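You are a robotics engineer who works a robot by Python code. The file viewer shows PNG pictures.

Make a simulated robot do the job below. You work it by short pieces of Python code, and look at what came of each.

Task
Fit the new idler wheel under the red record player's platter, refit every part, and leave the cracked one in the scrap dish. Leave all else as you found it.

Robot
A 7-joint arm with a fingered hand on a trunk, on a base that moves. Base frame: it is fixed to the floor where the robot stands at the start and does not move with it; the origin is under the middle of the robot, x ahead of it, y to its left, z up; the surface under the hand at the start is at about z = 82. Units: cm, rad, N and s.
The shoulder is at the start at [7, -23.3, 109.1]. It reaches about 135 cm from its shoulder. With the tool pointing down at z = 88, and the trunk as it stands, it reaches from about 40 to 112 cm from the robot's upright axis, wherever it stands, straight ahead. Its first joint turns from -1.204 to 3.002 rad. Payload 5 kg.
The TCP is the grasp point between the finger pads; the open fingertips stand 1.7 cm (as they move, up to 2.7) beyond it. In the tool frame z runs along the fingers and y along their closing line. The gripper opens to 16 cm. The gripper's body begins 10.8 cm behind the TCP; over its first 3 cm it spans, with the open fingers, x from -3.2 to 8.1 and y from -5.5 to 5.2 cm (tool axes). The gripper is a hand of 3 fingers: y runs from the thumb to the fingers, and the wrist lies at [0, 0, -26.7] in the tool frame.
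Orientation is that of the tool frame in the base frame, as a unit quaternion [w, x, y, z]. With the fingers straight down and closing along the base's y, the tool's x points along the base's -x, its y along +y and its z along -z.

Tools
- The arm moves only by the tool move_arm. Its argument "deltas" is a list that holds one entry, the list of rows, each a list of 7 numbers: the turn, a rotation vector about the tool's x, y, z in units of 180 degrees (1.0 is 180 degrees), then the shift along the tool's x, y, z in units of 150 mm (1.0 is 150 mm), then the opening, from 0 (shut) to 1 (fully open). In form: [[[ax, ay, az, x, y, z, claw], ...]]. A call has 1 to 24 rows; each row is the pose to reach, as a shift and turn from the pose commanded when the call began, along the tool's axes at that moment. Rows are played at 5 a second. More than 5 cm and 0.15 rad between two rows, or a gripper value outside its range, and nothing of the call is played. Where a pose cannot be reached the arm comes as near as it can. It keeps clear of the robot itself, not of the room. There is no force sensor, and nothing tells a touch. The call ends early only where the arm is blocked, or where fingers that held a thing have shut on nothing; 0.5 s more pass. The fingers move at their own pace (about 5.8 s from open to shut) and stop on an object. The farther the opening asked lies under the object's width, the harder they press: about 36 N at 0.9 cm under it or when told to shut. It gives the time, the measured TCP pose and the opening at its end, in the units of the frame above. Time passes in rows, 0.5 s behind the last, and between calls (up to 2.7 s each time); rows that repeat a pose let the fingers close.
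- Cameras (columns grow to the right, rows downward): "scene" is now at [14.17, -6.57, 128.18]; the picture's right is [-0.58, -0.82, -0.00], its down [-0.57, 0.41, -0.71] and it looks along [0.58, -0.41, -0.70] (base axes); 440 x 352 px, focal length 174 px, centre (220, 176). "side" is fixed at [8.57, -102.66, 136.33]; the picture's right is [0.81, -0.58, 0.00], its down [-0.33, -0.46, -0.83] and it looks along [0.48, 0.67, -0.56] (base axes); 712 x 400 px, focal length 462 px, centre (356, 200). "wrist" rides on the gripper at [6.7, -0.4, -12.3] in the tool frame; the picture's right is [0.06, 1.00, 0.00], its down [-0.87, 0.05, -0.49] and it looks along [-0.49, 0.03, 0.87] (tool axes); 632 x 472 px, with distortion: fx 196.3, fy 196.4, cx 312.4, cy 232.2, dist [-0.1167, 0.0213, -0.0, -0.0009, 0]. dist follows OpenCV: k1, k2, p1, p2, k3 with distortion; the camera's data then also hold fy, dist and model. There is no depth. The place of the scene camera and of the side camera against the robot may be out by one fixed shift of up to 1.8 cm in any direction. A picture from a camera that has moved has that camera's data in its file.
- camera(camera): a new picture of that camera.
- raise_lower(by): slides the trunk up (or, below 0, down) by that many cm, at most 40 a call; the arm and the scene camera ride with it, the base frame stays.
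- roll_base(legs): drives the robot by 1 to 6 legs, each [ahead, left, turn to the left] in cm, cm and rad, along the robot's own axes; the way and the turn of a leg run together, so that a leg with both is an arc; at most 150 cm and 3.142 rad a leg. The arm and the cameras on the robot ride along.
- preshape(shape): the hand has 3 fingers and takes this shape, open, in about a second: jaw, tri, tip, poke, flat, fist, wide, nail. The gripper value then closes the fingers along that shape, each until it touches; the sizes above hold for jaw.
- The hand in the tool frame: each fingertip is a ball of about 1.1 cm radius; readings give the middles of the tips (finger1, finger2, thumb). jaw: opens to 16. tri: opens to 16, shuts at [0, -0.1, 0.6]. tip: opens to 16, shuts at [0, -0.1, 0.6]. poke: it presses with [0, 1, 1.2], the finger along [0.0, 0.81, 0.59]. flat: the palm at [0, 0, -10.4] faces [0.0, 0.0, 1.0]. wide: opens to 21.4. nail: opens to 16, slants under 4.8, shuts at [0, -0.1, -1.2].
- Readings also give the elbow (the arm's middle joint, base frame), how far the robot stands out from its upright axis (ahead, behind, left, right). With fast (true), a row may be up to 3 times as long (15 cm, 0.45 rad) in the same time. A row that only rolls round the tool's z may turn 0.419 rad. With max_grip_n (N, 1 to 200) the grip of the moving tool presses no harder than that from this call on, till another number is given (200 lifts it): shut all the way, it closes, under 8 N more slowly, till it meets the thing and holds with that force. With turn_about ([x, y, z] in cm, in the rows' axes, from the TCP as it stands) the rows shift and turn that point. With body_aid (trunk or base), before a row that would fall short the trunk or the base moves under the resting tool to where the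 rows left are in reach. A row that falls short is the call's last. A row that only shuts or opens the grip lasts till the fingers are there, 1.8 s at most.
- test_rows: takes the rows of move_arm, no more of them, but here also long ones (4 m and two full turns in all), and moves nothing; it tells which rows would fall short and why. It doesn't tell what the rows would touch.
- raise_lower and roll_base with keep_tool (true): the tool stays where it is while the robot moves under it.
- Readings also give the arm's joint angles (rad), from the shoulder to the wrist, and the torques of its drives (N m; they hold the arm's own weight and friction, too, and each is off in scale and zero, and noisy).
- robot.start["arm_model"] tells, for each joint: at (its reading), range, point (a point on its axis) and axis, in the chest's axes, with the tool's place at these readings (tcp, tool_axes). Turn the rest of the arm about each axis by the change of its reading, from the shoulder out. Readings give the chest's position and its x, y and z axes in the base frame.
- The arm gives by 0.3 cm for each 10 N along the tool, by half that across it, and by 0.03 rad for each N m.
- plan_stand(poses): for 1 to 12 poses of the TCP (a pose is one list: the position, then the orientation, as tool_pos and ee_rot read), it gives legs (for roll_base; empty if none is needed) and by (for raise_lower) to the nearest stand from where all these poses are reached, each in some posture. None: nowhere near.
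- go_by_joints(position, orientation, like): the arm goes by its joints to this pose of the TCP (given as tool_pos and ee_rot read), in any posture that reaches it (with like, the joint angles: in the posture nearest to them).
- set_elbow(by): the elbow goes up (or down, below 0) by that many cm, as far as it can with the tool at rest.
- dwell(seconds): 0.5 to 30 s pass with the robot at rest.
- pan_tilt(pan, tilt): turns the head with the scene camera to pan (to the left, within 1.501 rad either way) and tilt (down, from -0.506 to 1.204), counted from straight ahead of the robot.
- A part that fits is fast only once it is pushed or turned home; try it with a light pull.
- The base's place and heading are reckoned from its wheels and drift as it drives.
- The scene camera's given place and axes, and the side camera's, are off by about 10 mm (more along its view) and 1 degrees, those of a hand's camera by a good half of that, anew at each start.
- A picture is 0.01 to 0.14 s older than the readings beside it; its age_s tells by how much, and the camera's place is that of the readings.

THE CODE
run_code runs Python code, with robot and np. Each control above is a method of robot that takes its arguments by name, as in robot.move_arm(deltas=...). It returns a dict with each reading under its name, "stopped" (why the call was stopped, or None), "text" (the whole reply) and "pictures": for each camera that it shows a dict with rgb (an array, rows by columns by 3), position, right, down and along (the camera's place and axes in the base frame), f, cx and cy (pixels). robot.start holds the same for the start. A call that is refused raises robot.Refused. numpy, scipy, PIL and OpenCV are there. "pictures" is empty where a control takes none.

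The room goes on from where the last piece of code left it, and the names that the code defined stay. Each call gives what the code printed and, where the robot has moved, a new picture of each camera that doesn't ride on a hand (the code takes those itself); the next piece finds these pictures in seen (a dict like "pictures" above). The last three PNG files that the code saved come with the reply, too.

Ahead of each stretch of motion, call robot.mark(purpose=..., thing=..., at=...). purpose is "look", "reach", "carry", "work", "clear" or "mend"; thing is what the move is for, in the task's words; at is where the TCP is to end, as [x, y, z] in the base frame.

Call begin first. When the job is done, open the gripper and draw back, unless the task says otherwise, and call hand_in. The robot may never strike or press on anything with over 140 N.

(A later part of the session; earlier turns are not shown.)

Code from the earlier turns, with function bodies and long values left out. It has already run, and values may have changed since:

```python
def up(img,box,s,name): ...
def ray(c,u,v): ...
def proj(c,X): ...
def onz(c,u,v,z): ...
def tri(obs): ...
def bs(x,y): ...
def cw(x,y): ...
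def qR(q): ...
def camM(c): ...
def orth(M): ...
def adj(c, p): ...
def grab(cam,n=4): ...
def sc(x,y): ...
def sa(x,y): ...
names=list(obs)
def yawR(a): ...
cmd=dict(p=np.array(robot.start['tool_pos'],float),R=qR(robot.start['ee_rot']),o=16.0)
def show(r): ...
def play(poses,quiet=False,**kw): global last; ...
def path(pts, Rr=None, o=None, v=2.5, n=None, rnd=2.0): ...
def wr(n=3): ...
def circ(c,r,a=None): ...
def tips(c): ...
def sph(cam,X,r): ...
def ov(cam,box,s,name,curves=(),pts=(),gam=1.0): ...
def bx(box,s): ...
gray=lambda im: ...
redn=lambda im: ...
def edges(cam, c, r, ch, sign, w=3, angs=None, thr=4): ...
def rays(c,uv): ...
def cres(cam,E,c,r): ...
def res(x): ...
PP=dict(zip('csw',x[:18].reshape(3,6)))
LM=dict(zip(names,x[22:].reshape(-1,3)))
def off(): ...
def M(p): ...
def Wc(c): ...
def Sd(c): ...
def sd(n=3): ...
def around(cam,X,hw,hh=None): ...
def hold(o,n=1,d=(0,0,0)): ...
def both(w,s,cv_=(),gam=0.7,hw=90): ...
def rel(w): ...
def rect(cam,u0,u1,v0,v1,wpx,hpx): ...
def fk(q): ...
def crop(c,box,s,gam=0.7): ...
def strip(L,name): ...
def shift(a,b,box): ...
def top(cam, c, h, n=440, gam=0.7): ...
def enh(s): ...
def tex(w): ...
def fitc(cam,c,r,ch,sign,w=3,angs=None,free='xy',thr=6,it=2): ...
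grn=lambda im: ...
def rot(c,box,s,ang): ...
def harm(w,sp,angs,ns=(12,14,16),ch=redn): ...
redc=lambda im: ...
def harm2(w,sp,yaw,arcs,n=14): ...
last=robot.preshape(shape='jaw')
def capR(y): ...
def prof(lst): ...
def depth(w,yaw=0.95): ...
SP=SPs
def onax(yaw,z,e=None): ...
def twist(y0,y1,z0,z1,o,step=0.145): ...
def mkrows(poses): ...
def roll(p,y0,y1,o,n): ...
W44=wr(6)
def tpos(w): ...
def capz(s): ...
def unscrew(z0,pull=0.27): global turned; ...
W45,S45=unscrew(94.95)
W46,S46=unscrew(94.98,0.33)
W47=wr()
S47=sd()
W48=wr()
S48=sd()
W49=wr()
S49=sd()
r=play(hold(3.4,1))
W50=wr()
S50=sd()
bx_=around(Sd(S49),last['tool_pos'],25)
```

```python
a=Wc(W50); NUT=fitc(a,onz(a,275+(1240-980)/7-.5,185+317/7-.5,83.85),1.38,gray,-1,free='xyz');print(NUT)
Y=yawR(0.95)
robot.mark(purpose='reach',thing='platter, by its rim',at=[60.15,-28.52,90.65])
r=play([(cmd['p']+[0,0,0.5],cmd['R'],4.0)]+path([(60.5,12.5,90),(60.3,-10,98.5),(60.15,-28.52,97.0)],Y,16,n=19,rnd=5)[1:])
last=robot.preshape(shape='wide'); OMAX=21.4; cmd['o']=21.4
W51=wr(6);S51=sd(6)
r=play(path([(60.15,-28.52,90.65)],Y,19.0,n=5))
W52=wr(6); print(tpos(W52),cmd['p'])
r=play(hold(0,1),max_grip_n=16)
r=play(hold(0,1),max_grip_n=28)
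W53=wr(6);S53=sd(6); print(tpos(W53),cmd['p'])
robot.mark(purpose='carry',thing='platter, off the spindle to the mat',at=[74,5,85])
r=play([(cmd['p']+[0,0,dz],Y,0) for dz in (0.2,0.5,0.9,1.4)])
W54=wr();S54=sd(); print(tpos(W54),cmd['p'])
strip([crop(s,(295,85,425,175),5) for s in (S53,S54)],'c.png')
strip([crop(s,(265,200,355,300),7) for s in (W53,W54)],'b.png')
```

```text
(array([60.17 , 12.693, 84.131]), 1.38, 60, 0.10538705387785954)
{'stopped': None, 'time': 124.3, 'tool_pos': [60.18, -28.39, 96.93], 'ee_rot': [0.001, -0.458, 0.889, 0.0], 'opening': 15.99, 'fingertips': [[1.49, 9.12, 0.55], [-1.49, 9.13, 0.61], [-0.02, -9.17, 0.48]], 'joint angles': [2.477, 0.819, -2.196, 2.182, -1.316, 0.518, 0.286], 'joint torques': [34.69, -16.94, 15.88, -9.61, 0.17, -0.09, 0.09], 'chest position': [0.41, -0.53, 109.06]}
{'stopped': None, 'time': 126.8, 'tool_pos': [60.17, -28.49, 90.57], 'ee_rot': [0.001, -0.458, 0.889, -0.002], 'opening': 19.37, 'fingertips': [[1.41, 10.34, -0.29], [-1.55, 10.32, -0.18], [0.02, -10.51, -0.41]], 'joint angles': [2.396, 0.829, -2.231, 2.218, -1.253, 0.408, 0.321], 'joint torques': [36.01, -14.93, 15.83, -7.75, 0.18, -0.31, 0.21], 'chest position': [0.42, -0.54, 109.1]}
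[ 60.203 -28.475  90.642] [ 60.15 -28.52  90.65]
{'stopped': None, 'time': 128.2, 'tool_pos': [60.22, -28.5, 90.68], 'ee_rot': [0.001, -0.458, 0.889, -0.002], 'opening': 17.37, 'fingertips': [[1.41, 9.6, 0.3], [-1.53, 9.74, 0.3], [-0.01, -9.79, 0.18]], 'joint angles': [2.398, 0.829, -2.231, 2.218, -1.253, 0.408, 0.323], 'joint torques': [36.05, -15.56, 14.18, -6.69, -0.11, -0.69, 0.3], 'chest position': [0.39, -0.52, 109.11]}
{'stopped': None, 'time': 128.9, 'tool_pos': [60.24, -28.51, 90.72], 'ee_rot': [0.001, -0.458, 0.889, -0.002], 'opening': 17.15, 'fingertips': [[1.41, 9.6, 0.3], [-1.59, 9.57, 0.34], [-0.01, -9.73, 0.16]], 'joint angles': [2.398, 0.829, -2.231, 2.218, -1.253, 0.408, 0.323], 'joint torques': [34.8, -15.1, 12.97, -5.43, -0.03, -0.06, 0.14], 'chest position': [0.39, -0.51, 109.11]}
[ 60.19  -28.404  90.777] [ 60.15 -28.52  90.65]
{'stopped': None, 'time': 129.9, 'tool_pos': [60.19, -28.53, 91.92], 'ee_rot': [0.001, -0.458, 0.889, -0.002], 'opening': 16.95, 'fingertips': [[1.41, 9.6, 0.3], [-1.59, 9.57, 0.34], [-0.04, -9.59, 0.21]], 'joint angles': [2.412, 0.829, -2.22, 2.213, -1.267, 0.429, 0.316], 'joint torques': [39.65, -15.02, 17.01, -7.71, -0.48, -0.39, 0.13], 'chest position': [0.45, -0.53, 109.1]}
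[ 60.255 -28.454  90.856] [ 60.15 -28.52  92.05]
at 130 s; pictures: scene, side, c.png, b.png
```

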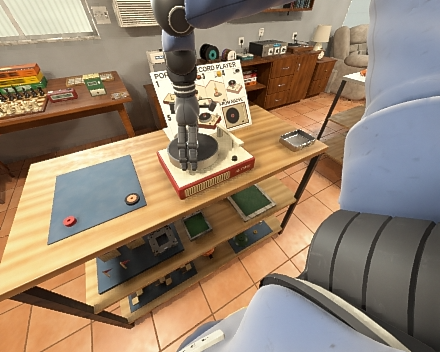

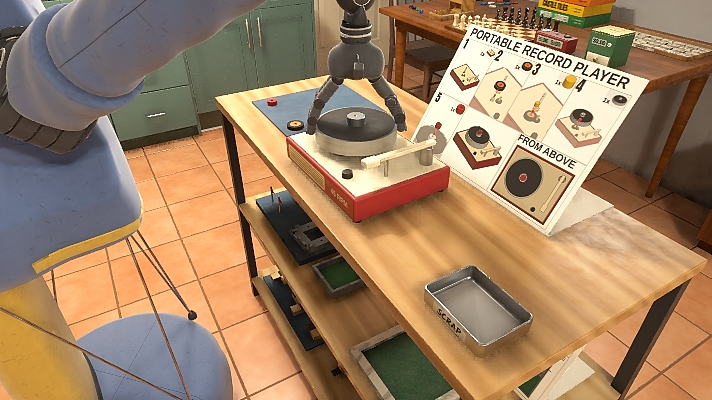

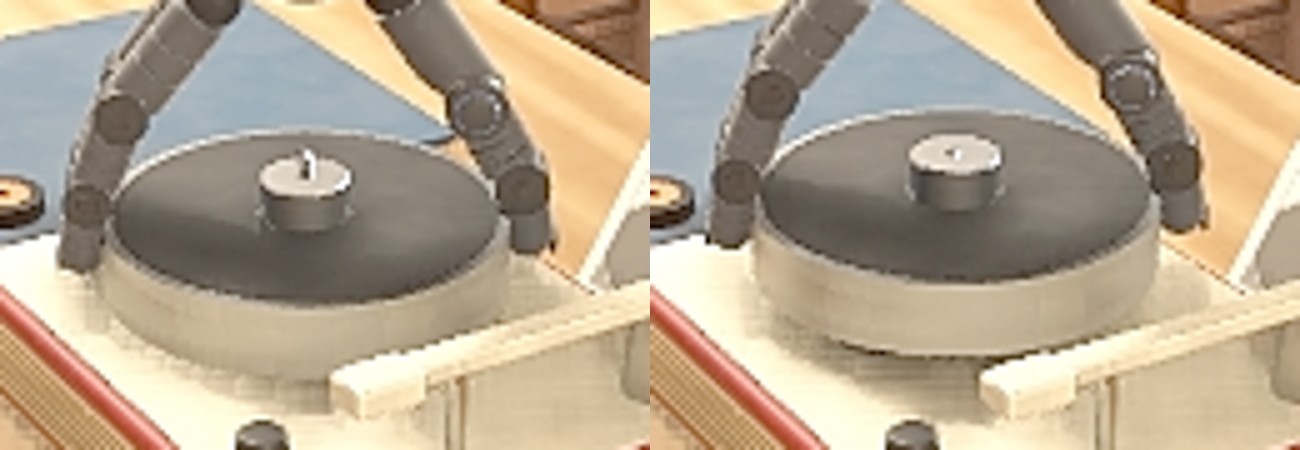

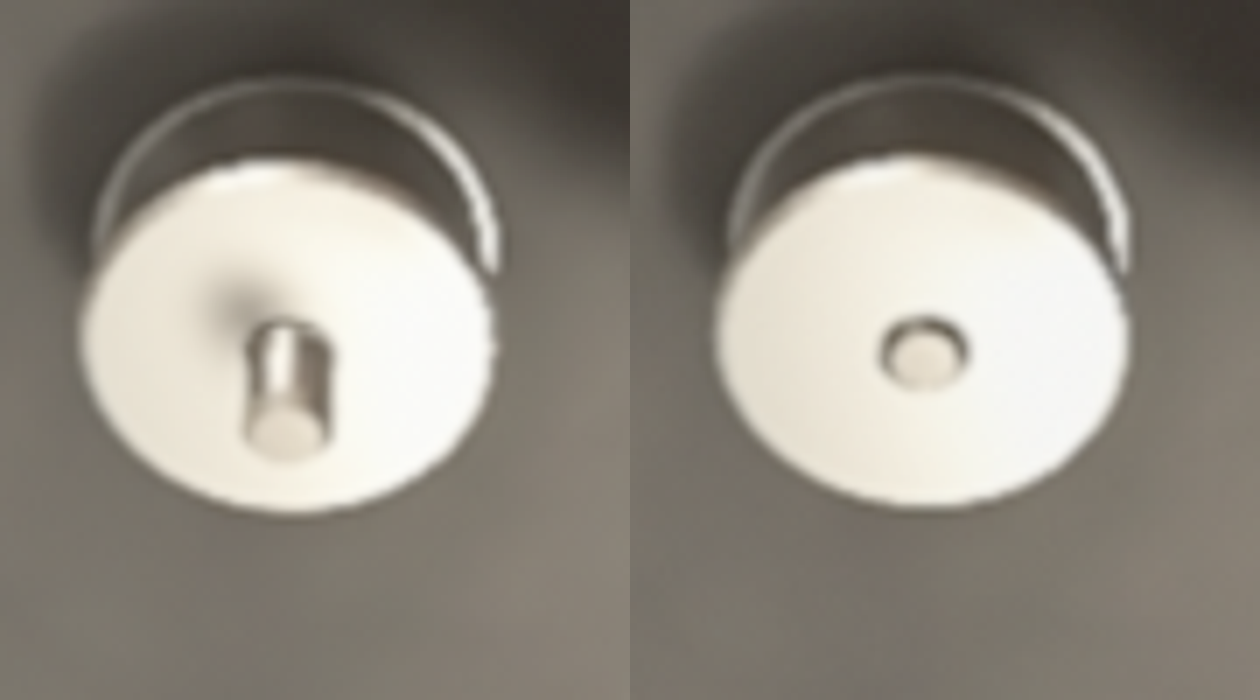

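```python
r=play(path([(60.17,-28.5,98.3)],Y,0,n=8))
W55=wr(6);S55=sd(6); print(tpos(W55),cmd['p'])
ok=abs(tpos(W55)[2]-90.9)<0.4 and not r['stopped']
if ok:
    r=play(path([(63,-14,98.5),(74,4.5,95),(74,4.5,86.0)],Y,0,n=22,rnd=5))
W56=wr();S56=sd(6)
strip([crop(s,(280,70,425,190),4) for s in (S55,S56)],'c.png')
strip([crop(S56,(310,110,390,175),14)],'b.png')
ov(Wc(W56),(0,0,632,472),2,'a.png',pts=[proj(Wc(W56),np.array([LM[k] for k in names[:5]]))])
```

```text
{'stopped': None, 'time': 131.8, 'tool_pos': [60.13, -28.47, 98.33], 'ee_rot': [0.001, -0.458, 0.889, -0.001], 'opening': 16.9, 'fingertips': [[1.41, 9.6, 0.3], [-1.59, 9.57, 0.34], [-0.04, -9.59, 0.21]], 'joint angles': [2.494, 0.82, -2.187, 2.176, -1.33, 0.538, 0.278], 'joint torques': [36.18, -17.1, 16.44, -9.73, 0.33, -0.22, 0.22], 'chest position': [0.43, -0.55, 109.07]}
Traceback (most recent call last):
  File "code23", line 13, in fitc
    s=least_squares(lambda x:cres(cam,Ee,*un(x)),x0,loss='cauchy',f_scale=0.3); c,r=un(s.x)
  File "code23", line 13, in <lambda>
    s=least_squares(lambda x:cres(cam,Ee,*un(x)),x0,loss='cauchy',f_scale=0.3); c,r=un(s.x)
                             ~~~~^^^^^^^^^^^^^^^
  File "code6", line 26, in cres
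    d=rays(cam,E); X=cam['position']+d*((c[2]-cam['position'][2])/d[:,2])[:,None]
  File "code6", line 22, in rays
    p=cv2.undistortPointsIter(uv[:,None,:].copy(),K,np.array(c['dist'],float),None,None,(3,100,1e-10))[:,0]
      ~~~~~~~~~~~~~~~~~~~~~~~^^^^^^^^^^^^^^^^^^^^^^^^^^^^^^^^^^^^^^^^^^^^^^^^^^^^^^^^^^^^^^^^^^^^^^^^^
cv2.error: OpenCV(4.12.0) /io/opencv/modules/calib3d/src/undistort.dispatch.cpp:347: error: (-215:Assertion failed) CV_IS_MAT(_src) && CV_IS_MAT(_dst) && (_src->rows == 1 || _src->cols == 1) && (_dst->rows == 1 || _dst->cols == 1) && _src->cols + _src->rows - 1 == _dst->rows + _dst->cols - 1 && (CV_MAT_TYPE(_src->type) == CV_32FC2 || CV_MAT_TYPE(_src->type) == CV_64FC2) && (CV_MAT_TYPE(_dst->type) == CV_32FC2 || CV_MAT_TYPE(_dst->type) == CV_64FC2) in function 'cvUndistortPointsInternal'
at 132 s; pictures: scene, side
```

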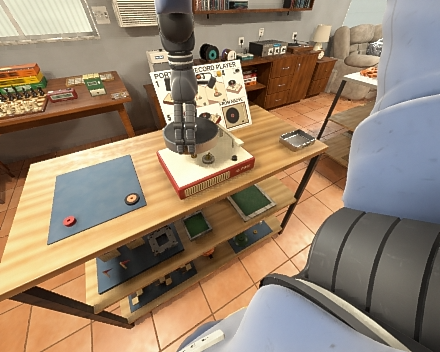

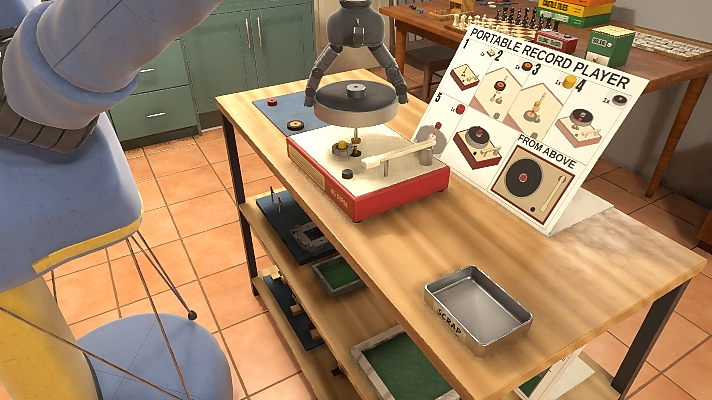

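```python
r=play(path([(63,-14,98.8),(74,4.5,96),(74,4.5,86.0)],Y,0,n=22,rnd=5))
W56=wr();S56=sd(6)
strip([crop(s,(280,70,425,190),4) for s in (S55,S56)],'c.png')
strip([crop(S56,(310,110,390,175),14)],'b.png')
ov(Wc(W56),(0,0,632,472),2,'a.png',pts=[proj(Wc(W56),np.array([LM[k] for k in names[:5]]))])
print(fitc(Wc(W55),(*SP,99.1),8.253,gray,1,free='xyz'),fitc(Wc(W56),(74,4.5,86.8),8.253,gray,1,free='xyz'))
```

```text
{'stopped': None, 'time': 136.7, 'tool_pos': [73.82, 4.4, 85.95], 'ee_rot': [0.001, -0.458, 0.889, -0.002], 'opening': 16.86, 'fingertips': [[1.49, 9.54, 0.27], [-1.55, 9.51, 0.38], [0.03, -9.73, 0.14]], 'joint angles': [2.129, 0.216, -2.079, 1.765, -1.103, 0.457, 0.564], 'joint torques': [55.88, 4.25, 18.02, -8.49, 0.24, 0.07, 0.17], 'chest position': [0.59, -0.23, 109.07]}
(array([ 60.1  , -28.519,  99.123]), 8.253, 59, 0.1813738115483516) (array([73.852,  4.244, 86.567]), 8.253, 59, 0.307697754551556)
at 137 s; pictures: scene, side, c.png, b.png, a.png
```

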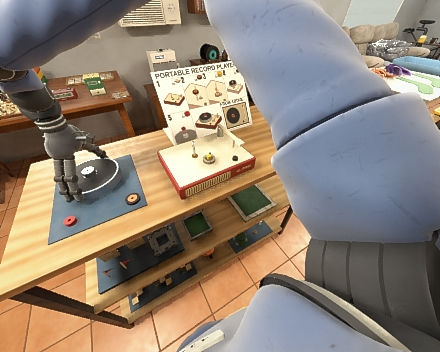

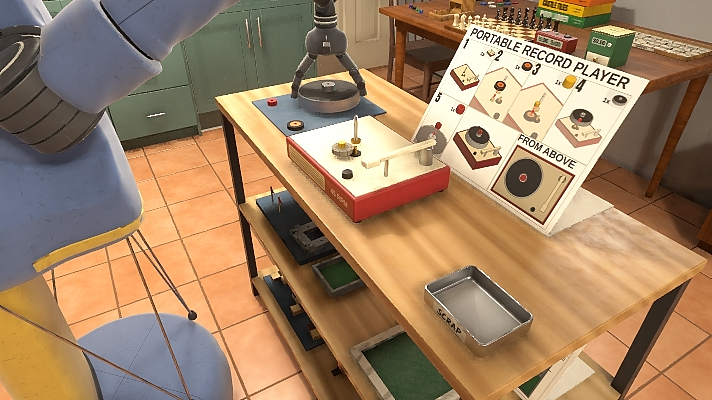

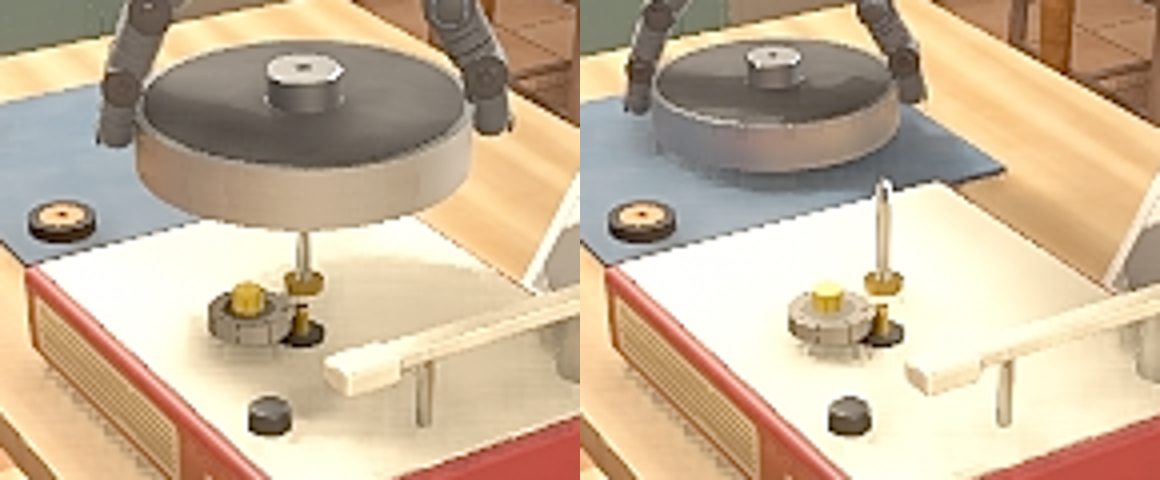

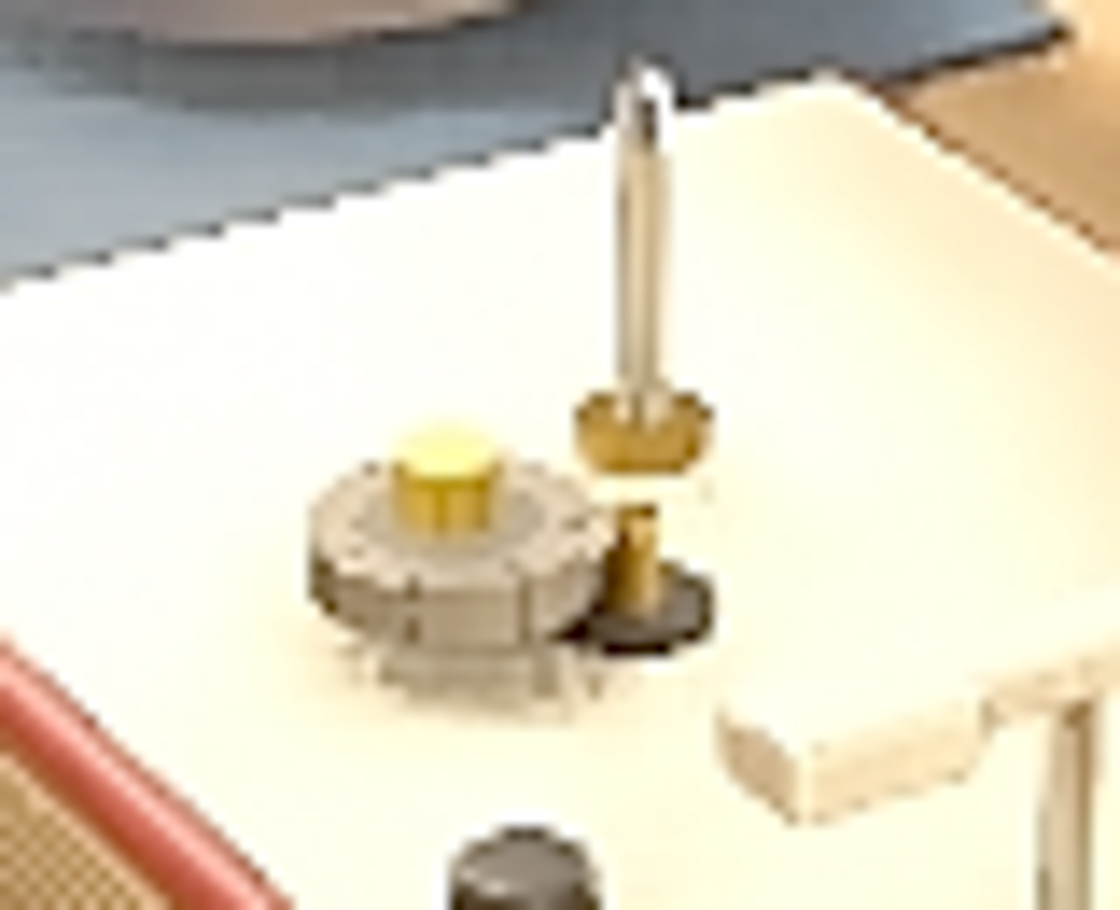

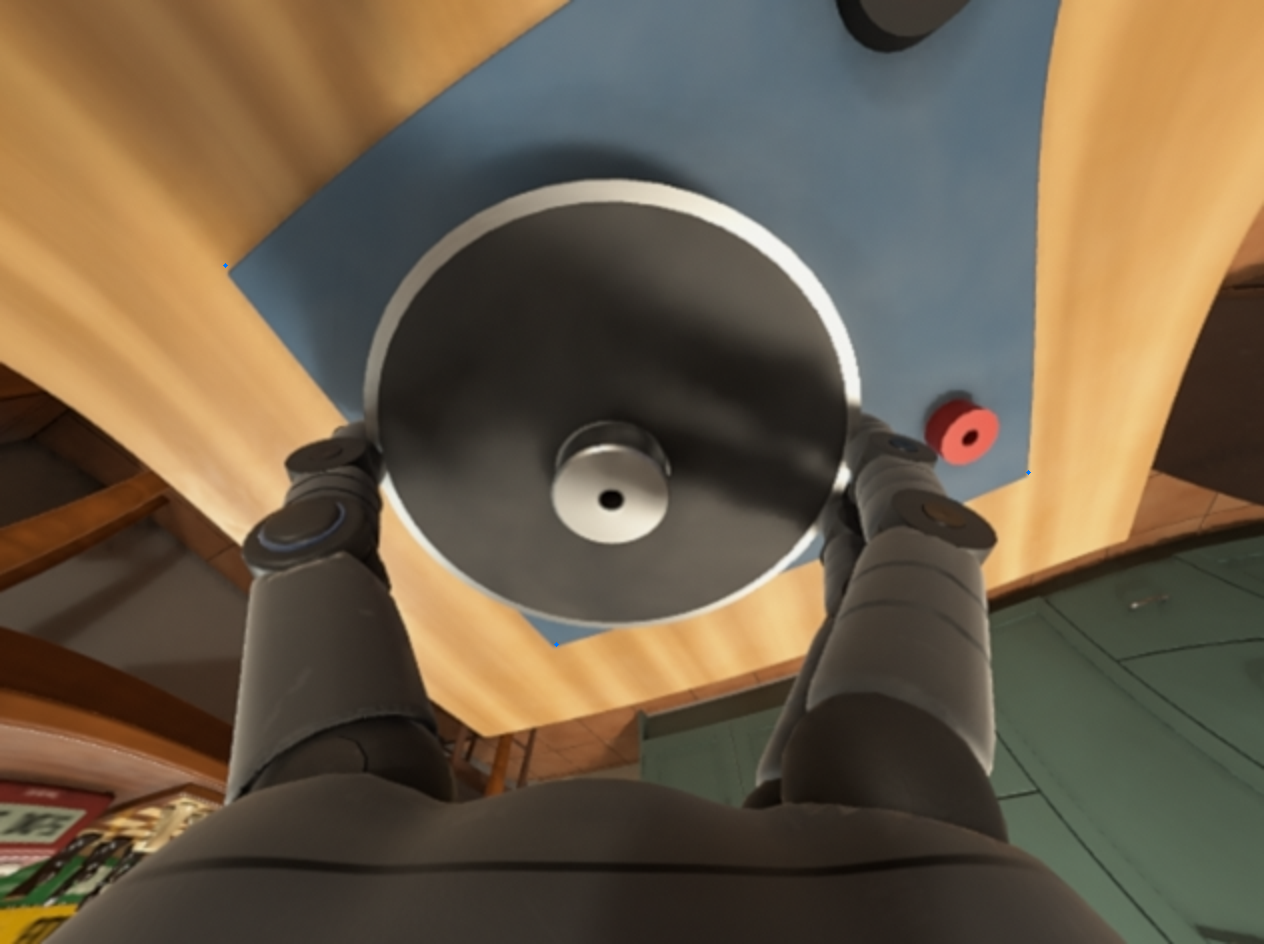

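```python
r=play(path([(74,4.5,84.95)],Y,0,n=4))
W57=wr()
robot.mark(purpose='clear',thing='platter',at=[74,4.5,92])
r=play(hold(19.3,1))
W58=wr(6); PL=fitc(Wc(W58),(73.9,4.3,85.75),8.253,gray,1,free='xyz'); print(PL); PLcmd=cmd['p'].copy()
C1=grab('scene',6)
Cc=adj(C1,PP['c'])
I=C1['rgb'].astype(float)[150:166,202:217]; m=np.clip(I[...,0]+I[...,1]-2*I[...,2]-150,0,None); vv,uu=np.mgrid[150:166,202:217]
YC,e=tri([(Sd(S56),341.4,143.8),(Cc,(uu*m).sum()/m.sum(),(vv*m).sum()/m.sum())]); print(YC,e)
assert 52<YC[0]<57 and -34<YC[1]<-29
robot.mark(purpose='reach',thing='yellow cap on the idler post',at=[YC[0],YC[1],91])
r=play(path([(74,4.5,93),(66,-14,99.5),(YC[0],YC[1],98)],yawR(0.3),19.3,n=19,rnd=4))
last=robot.preshape(shape='nail'); OMAX=16; cmd['o']=16; show(last)
W59=wr(6);S59=sd()
ov(Wc(W59),(0,0,632,472),2,'a.png')
strip([crop(W59,(260,140,360,250),10,1)],'b.png')
```

```text
{'stopped': None, 'time': 137.6, 'tool_pos': [73.86, 4.37, 85.18], 'ee_rot': [0.001, -0.458, 0.889, 0.0], 'opening': 16.86, 'fingertips': [[1.46, 9.35, 0.29], [-1.55, 9.51, 0.38], [-0.04, -9.63, 0.09]], 'joint angles': [2.119, 0.218, -2.08, 1.763, -1.098, 0.447, 0.564], 'joint torques': [52.07, 2.57, 16.58, -7.37, 0.14, 0.09, 0.27], 'chest position': [0.56, -0.26, 109.08]}
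{'stopped': None, 'time': 139.1, 'tool_pos': [73.95, 4.43, 84.91], 'ee_rot': [0.001, -0.458, 0.889, -0.002], 'opening': 19.38, 'fingertips': [[1.52, 10.65, -0.45], [-1.51, 10.76, -0.43], [-0.02, -10.8, -0.55]], 'joint angles': [2.115, 0.216, -2.082, 1.765, -1.098, 0.443, 0.564], 'joint torques': [52.41, 3.01, 16.79, -7.55, 0.22, -0.15, 0.11], 'chest position': [0.54, -0.24, 109.07]}
(array([73.925,  4.439, 85.976]), 8.253, 60, 0.11225000288395921)
[ 54.811 -31.079  90.3  ] [0.07, 0.07]
{'stopped': None, 'time': 143.3, 'tool_pos': [54.69, -31.16, 98.21], 'ee_rot': [0.002, -0.148, 0.989, 0.001], 'opening': 19.45, 'fingertips': [[1.52, 10.65, -0.45], [-1.51, 10.76, -0.43], [-0.02, -10.8, -0.55]], 'joint angles': [2.574, 0.908, -2.215, 2.288, -1.351, 0.552, 0.949], 'joint torques': [30.75, -19.14, 15.79, -7.69, 0.32, -0.09, 0.35], 'chest position': [0.24, -0.57, 108.89]}
{'stopped': None, 'time': 144.2, 'tool_pos': [54.79, -31.04, 98.1], 'ee_rot': [0.0, -0.149, 0.989, -0.001], 'opening': 15.96, 'fingertips': [[1.55, 9.16, 0.56], [-1.46, 9.08, 0.63], [-0.05, -9.35, 0.43]], 'joint angles': [2.574, 0.904, -2.215, 2.288, -1.353, 0.553, 0.949], 'joint torques': [29.59, -19.08, 16.78, -8.49, 0.41, -0.02, 0.18], 'chest position': [0.27, -0.53, 108.89]}
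at 144 s; pictures: scene, side, a.png, b.png
```

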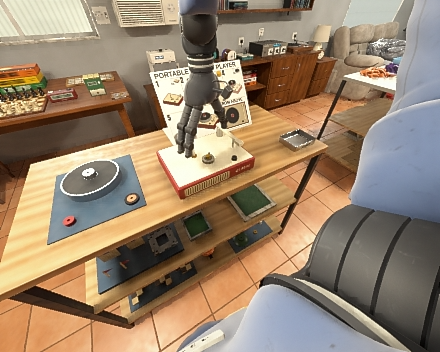

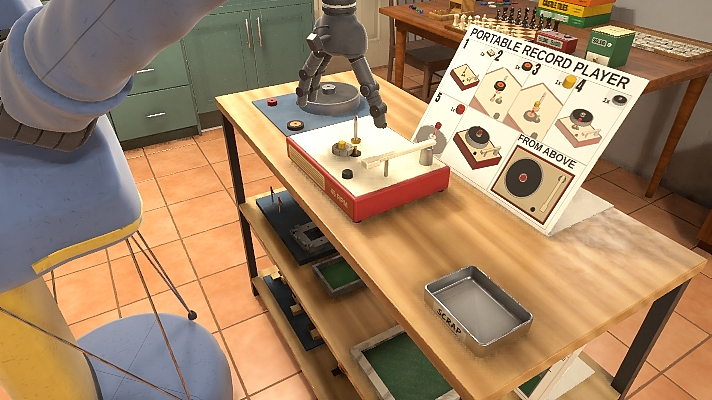

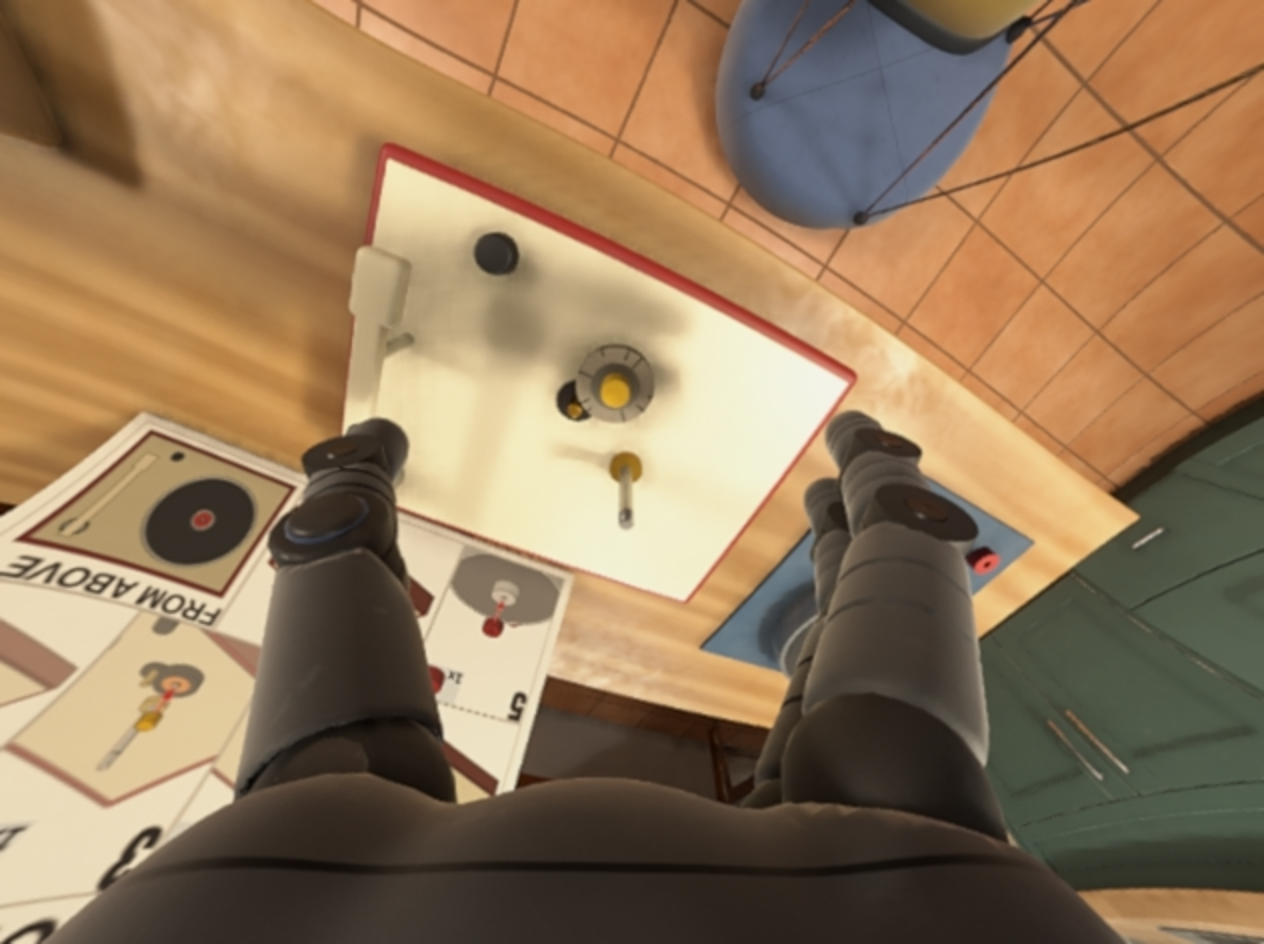

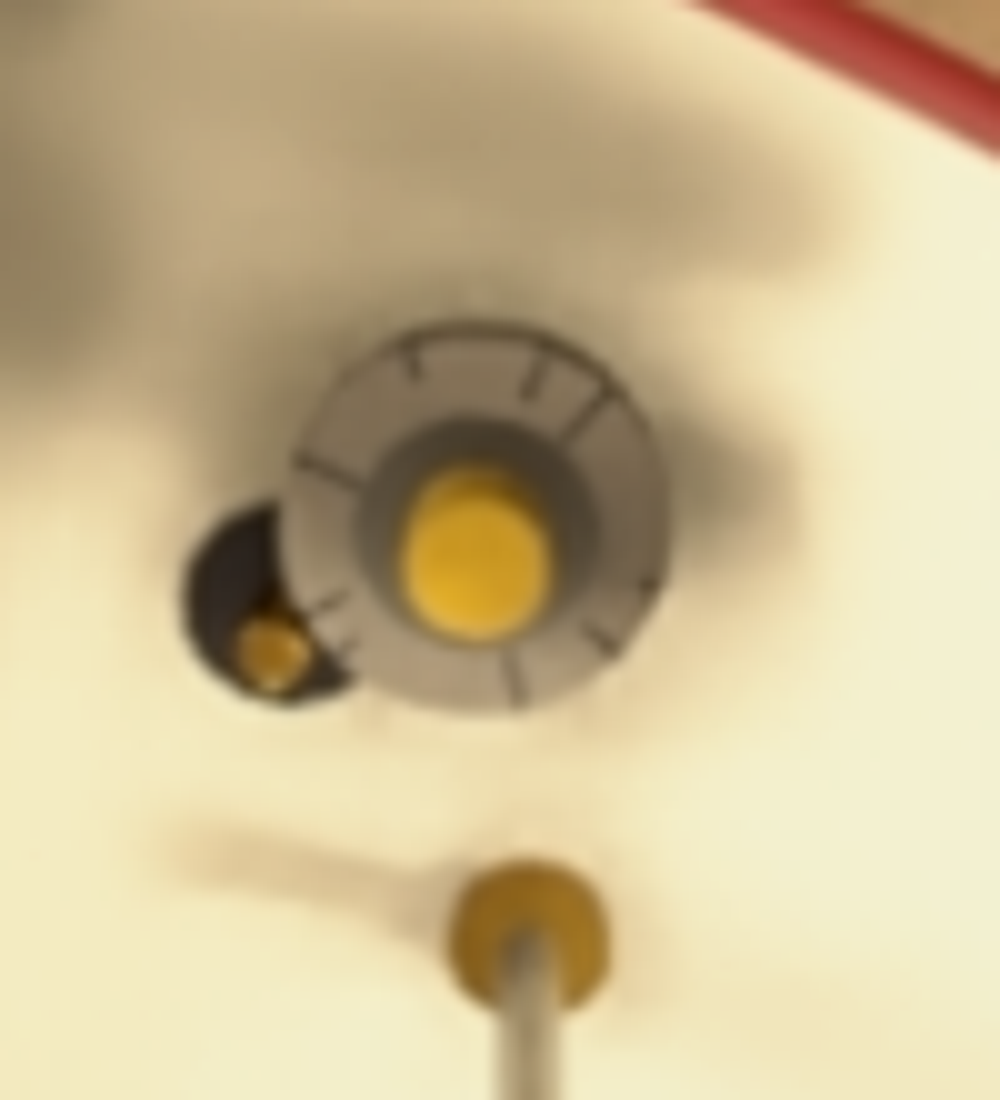

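```python
fw=bx((260,140),10);fs=bx((310,110),14)
T_=lambda a,b:tri([(Wc(W59),*fw(*a)),(Sd(S56),*fs(*b))])
YC=T_((477,568),(447,452));print('cap',YC,'wheel',T_((477,527),(452,522)),'pin',T_((273,653),(637,520)),'collar',T_((530,945),(643,418)))
YC=YC[0]
Y=yawR(0.3)
r=play(path([(YC[0],YC[1],93.0)],Y,2.7,n=20),max_grip_n=16)
W60=wr(6);S60=sd(6)
both(W60,S60,[circ(YC,0.8)],gam=0.8)
```

```text
cap (array([ 54.7  , -31.171,  90.763]), [0.02, 0.02]) wheel (array([ 54.672, -31.236,  89.63 ]), [0.06, 0.06]) pin (array([ 56.868, -32.916,  89.714]), [0.03, 0.03]) collar (array([ 60.094, -28.512,  88.585]), [0.03, 0.03])
{'stopped': None, 'time': 148.5, 'tool_pos': [54.66, -31.1, 92.99], 'ee_rot': [0.0, -0.149, 0.989, -0.001], 'opening': 2.78, 'fingertips': [[1.51, 2.36, -1.19], [-1.49, 2.44, -1.16], [-0.05, -2.65, -1.29]], 'joint angles': [2.501, 0.922, -2.239, 2.323, -1.307, 0.456, 0.979], 'joint torques': [31.55, -20.05, 15.47, -6.96, 0.48, -0.16, 0.24], 'chest position': [0.27, -0.54, 108.94]}
at 148 s; pictures: scene, side, a.png, b.png
```

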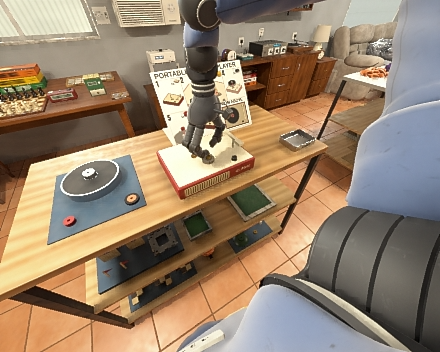

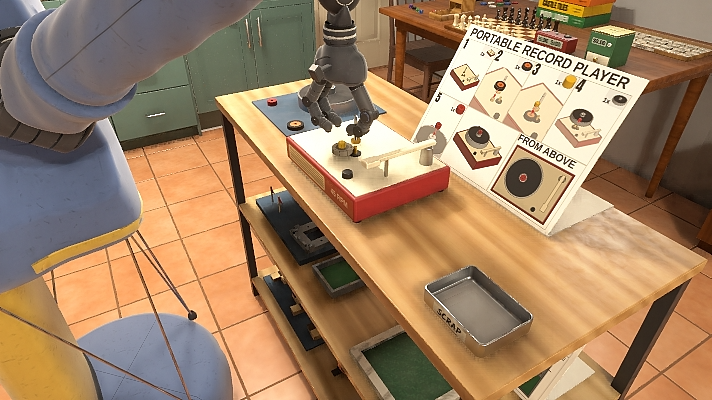

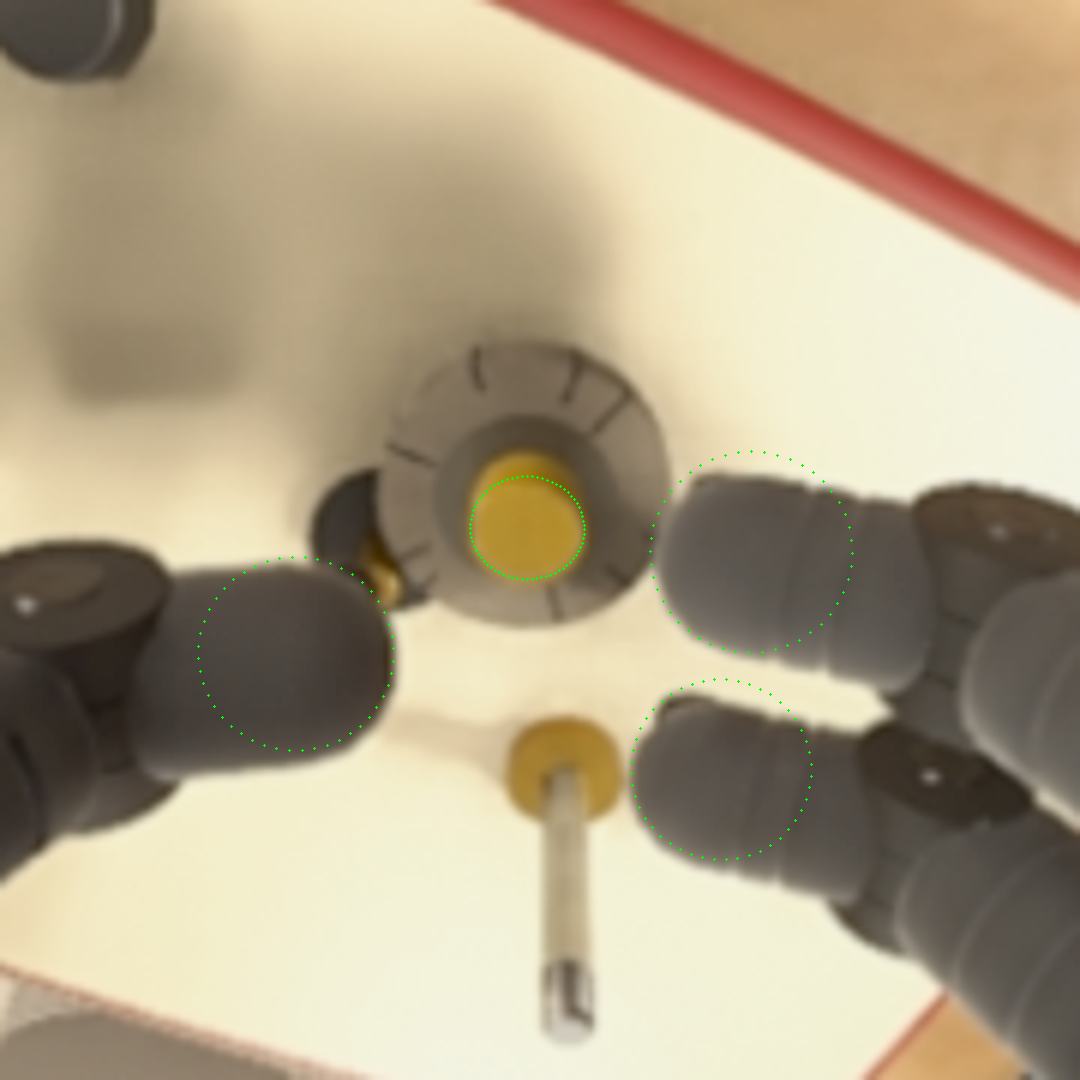

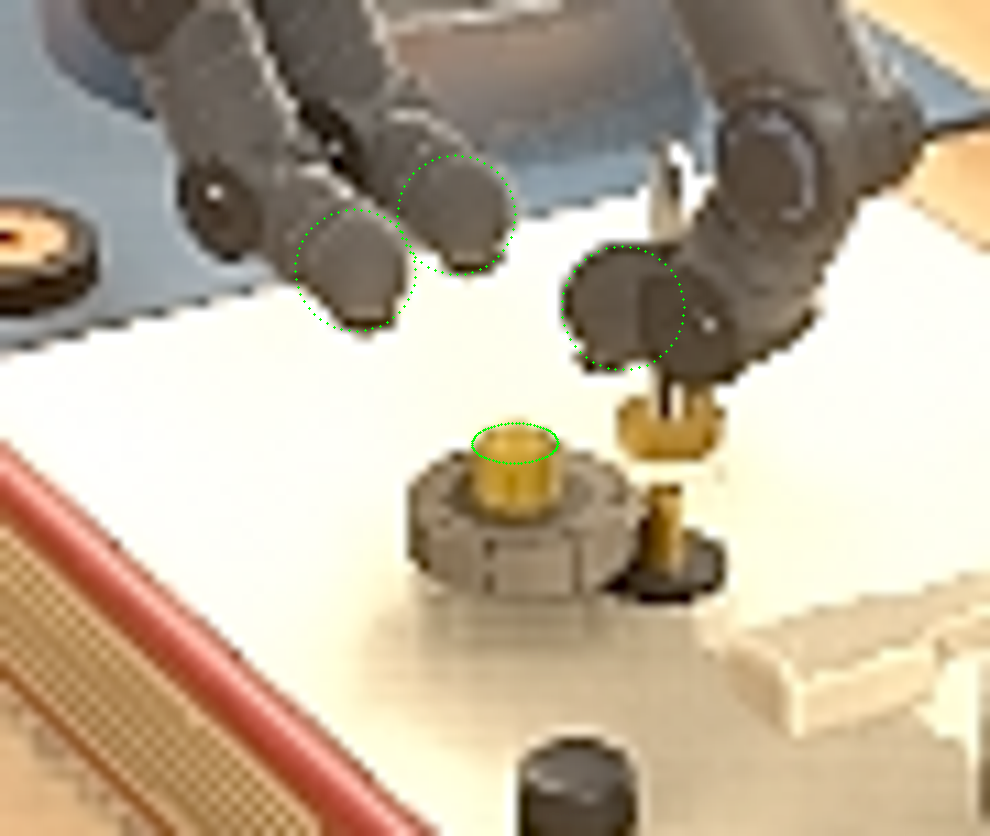

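```python
yel=lambda im: im[...,0].astype(float)-im[...,2]
for w in (W59,W60):
    a=Wc(w); print(fitc(a,(*YC[:2],89.63),2.2,gray,1,angs=np.r_[np.arange(-10,120,4),np.arange(250,290,4)],free='xyr'),fitc(a,YC,0.82,gray,-1,angs=np.arange(-70,110,4),free='xyr'),w['position']-qR(w['rd']['ee_rot']).apply([6.73,-0.38,-12.26]),w['cmd']['p'])
ID=np.array([54.73,-31.2,0]); Y=yawR(0.1)
g=ID+[0,0,89.66]-Y.apply([0,0.3,0])
r=play(path([g],Y,2.4,n=6))
W61=wr(6);S61=sd(6)
both(W61,S61,[circ(YC,0.8)],gam=0.8)
```

```text
(array([ 54.705, -31.206,  89.63 ]), np.float64(2.21882192957347), 40, 0.09342282027363957) (array([ 54.708, -31.154,  90.763]), np.float64(0.7683209315422731), 45, 0.08497591480739555) [ 54.713 -30.988  98.197] [ 54.811 -31.079  98.   ]
(array([ 54.82 , -31.205,  89.63 ]), np.float64(2.199804530241451), 38, 0.1786770904710867) (array([ 54.755, -31.148,  90.763]), np.float64(0.803111283542941), 35, 0.10184939201391377) [ 54.733 -31.138  93.067] [ 54.7   -31.171  93.   ]
{'stopped': None, 'time': 150.0, 'tool_pos': [54.75, -31.55, 89.57], 'ee_rot': [-0.002, -0.052, 0.999, 0.0], 'opening': 2.37, 'fingertips': [[1.44, 2.22, -1.2], [-1.5, 2.22, -1.22], [0.02, -2.38, -1.26]], 'joint angles': [2.454, 0.929, -2.262, 2.335, -1.283, 0.393, 1.182], 'joint torques': [32.48, -18.42, 15.37, -7.29, 0.31, -0.19, 0.02], 'chest position': [0.29, -0.55, 108.9]}
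at 150 s; pictures: scene, side, a.png, b.png
```

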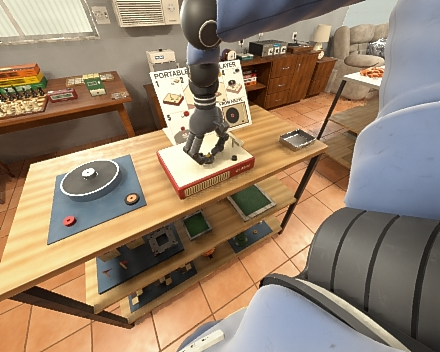

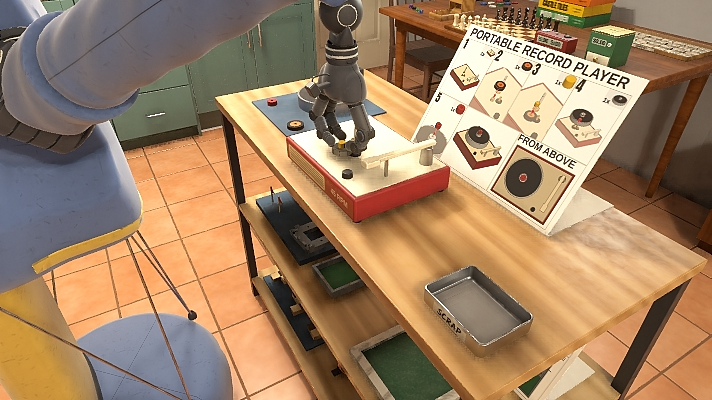

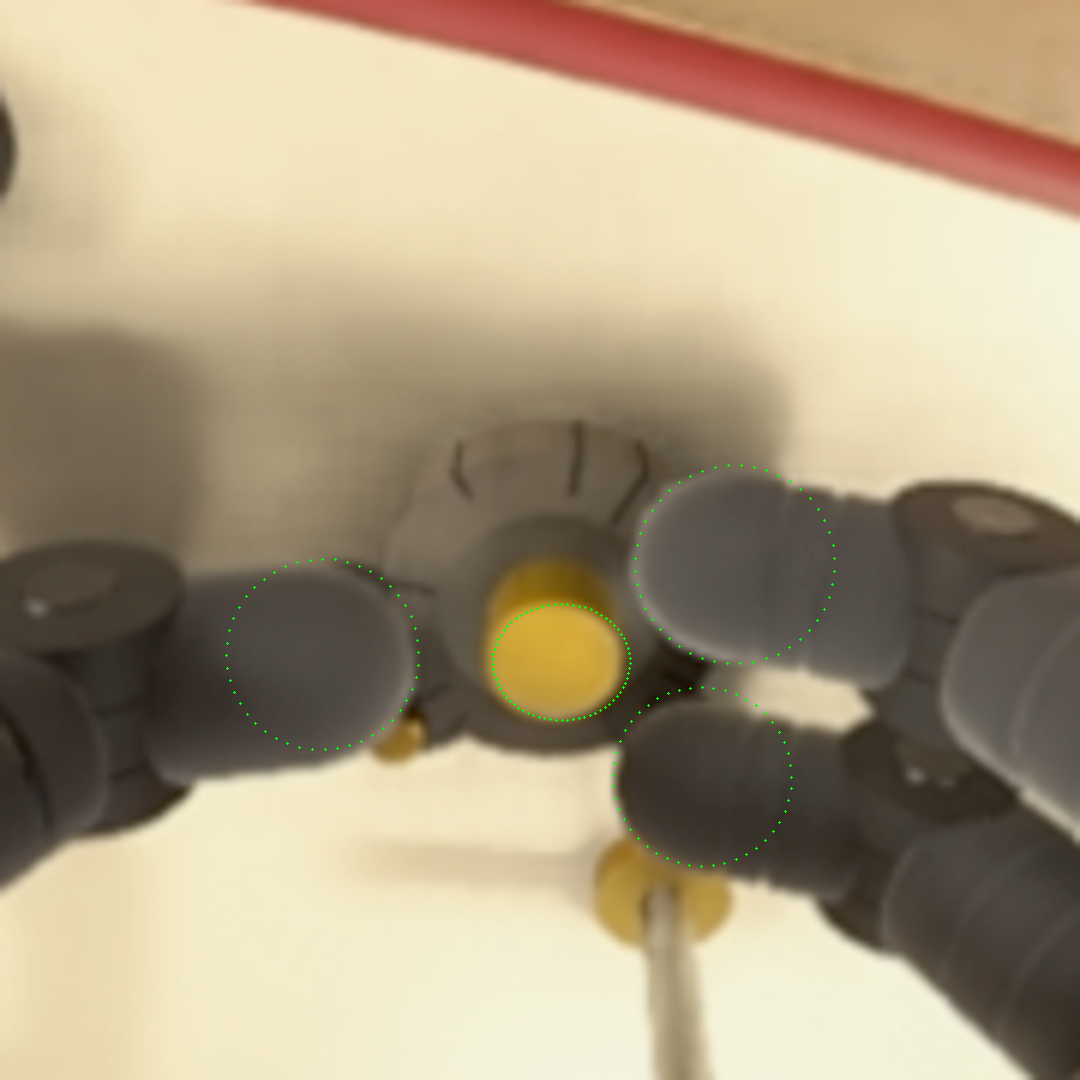

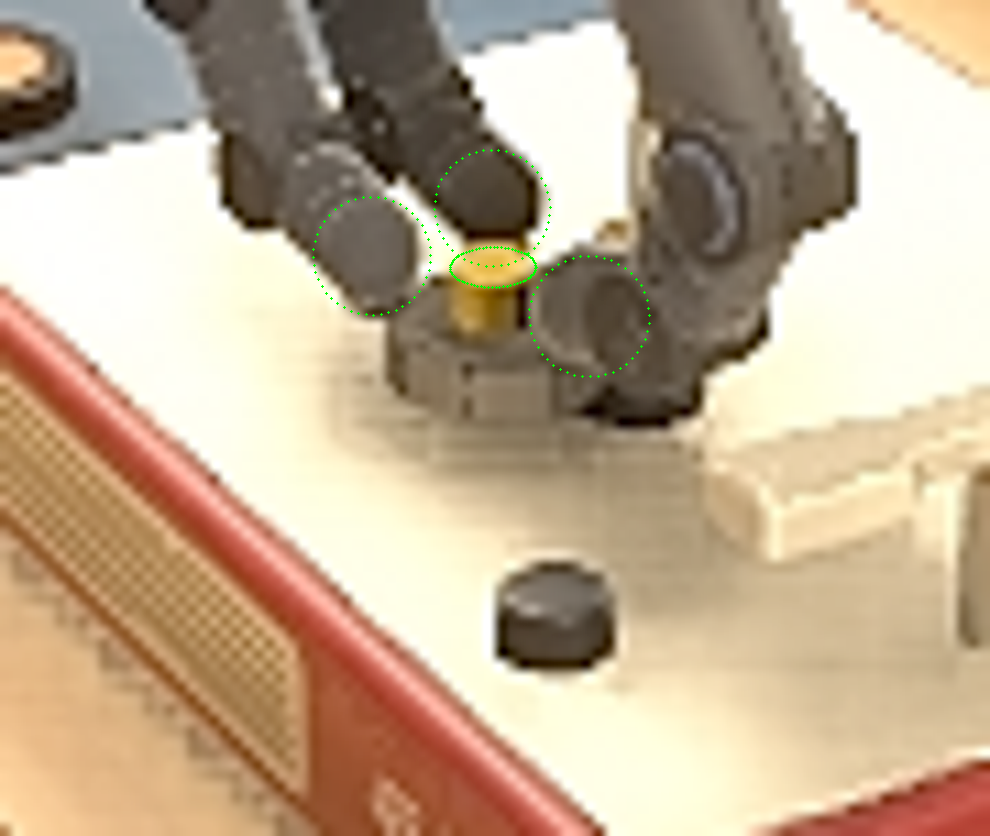

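```python
def hp(w): return w['position']-qR(w['rd']['ee_rot']).apply([6.73,-0.38,-12.26])
r=play(hold(1.8,1,(0,0,-0.1))+hold(0,1,(0,0,-0.1)),max_grip_n=12)
W62=wr(6);S62=sd(6); print(hp(W61),hp(W62),cmd['p'])
both(W62,S62,[circ(YC,0.8)],gam=0.7)
```

```text
{'stopped': None, 'time': 152.1, 'tool_pos': [54.81, -31.59, 89.79], 'ee_rot': [-0.001, -0.052, 0.999, 0.0], 'opening': 0.16, 'fingertips': [[1.53, 1.0, -1.25], [-1.49, 0.88, -1.19], [0.0, -1.41, -1.43]], 'joint angles': [2.452, 0.929, -2.262, 2.335, -1.281, 0.391, 1.182], 'joint torques': [31.51, -17.43, 15.55, -7.13, 0.74, -0.05, 0.06], 'chest position': [0.28, -0.54, 108.9]}
[ 54.665 -31.566  89.753] [ 54.81  -31.485  89.657] [ 54.76  -31.499  89.56 ]
at 152 s; pictures: scene, side, a.png, b.png
```

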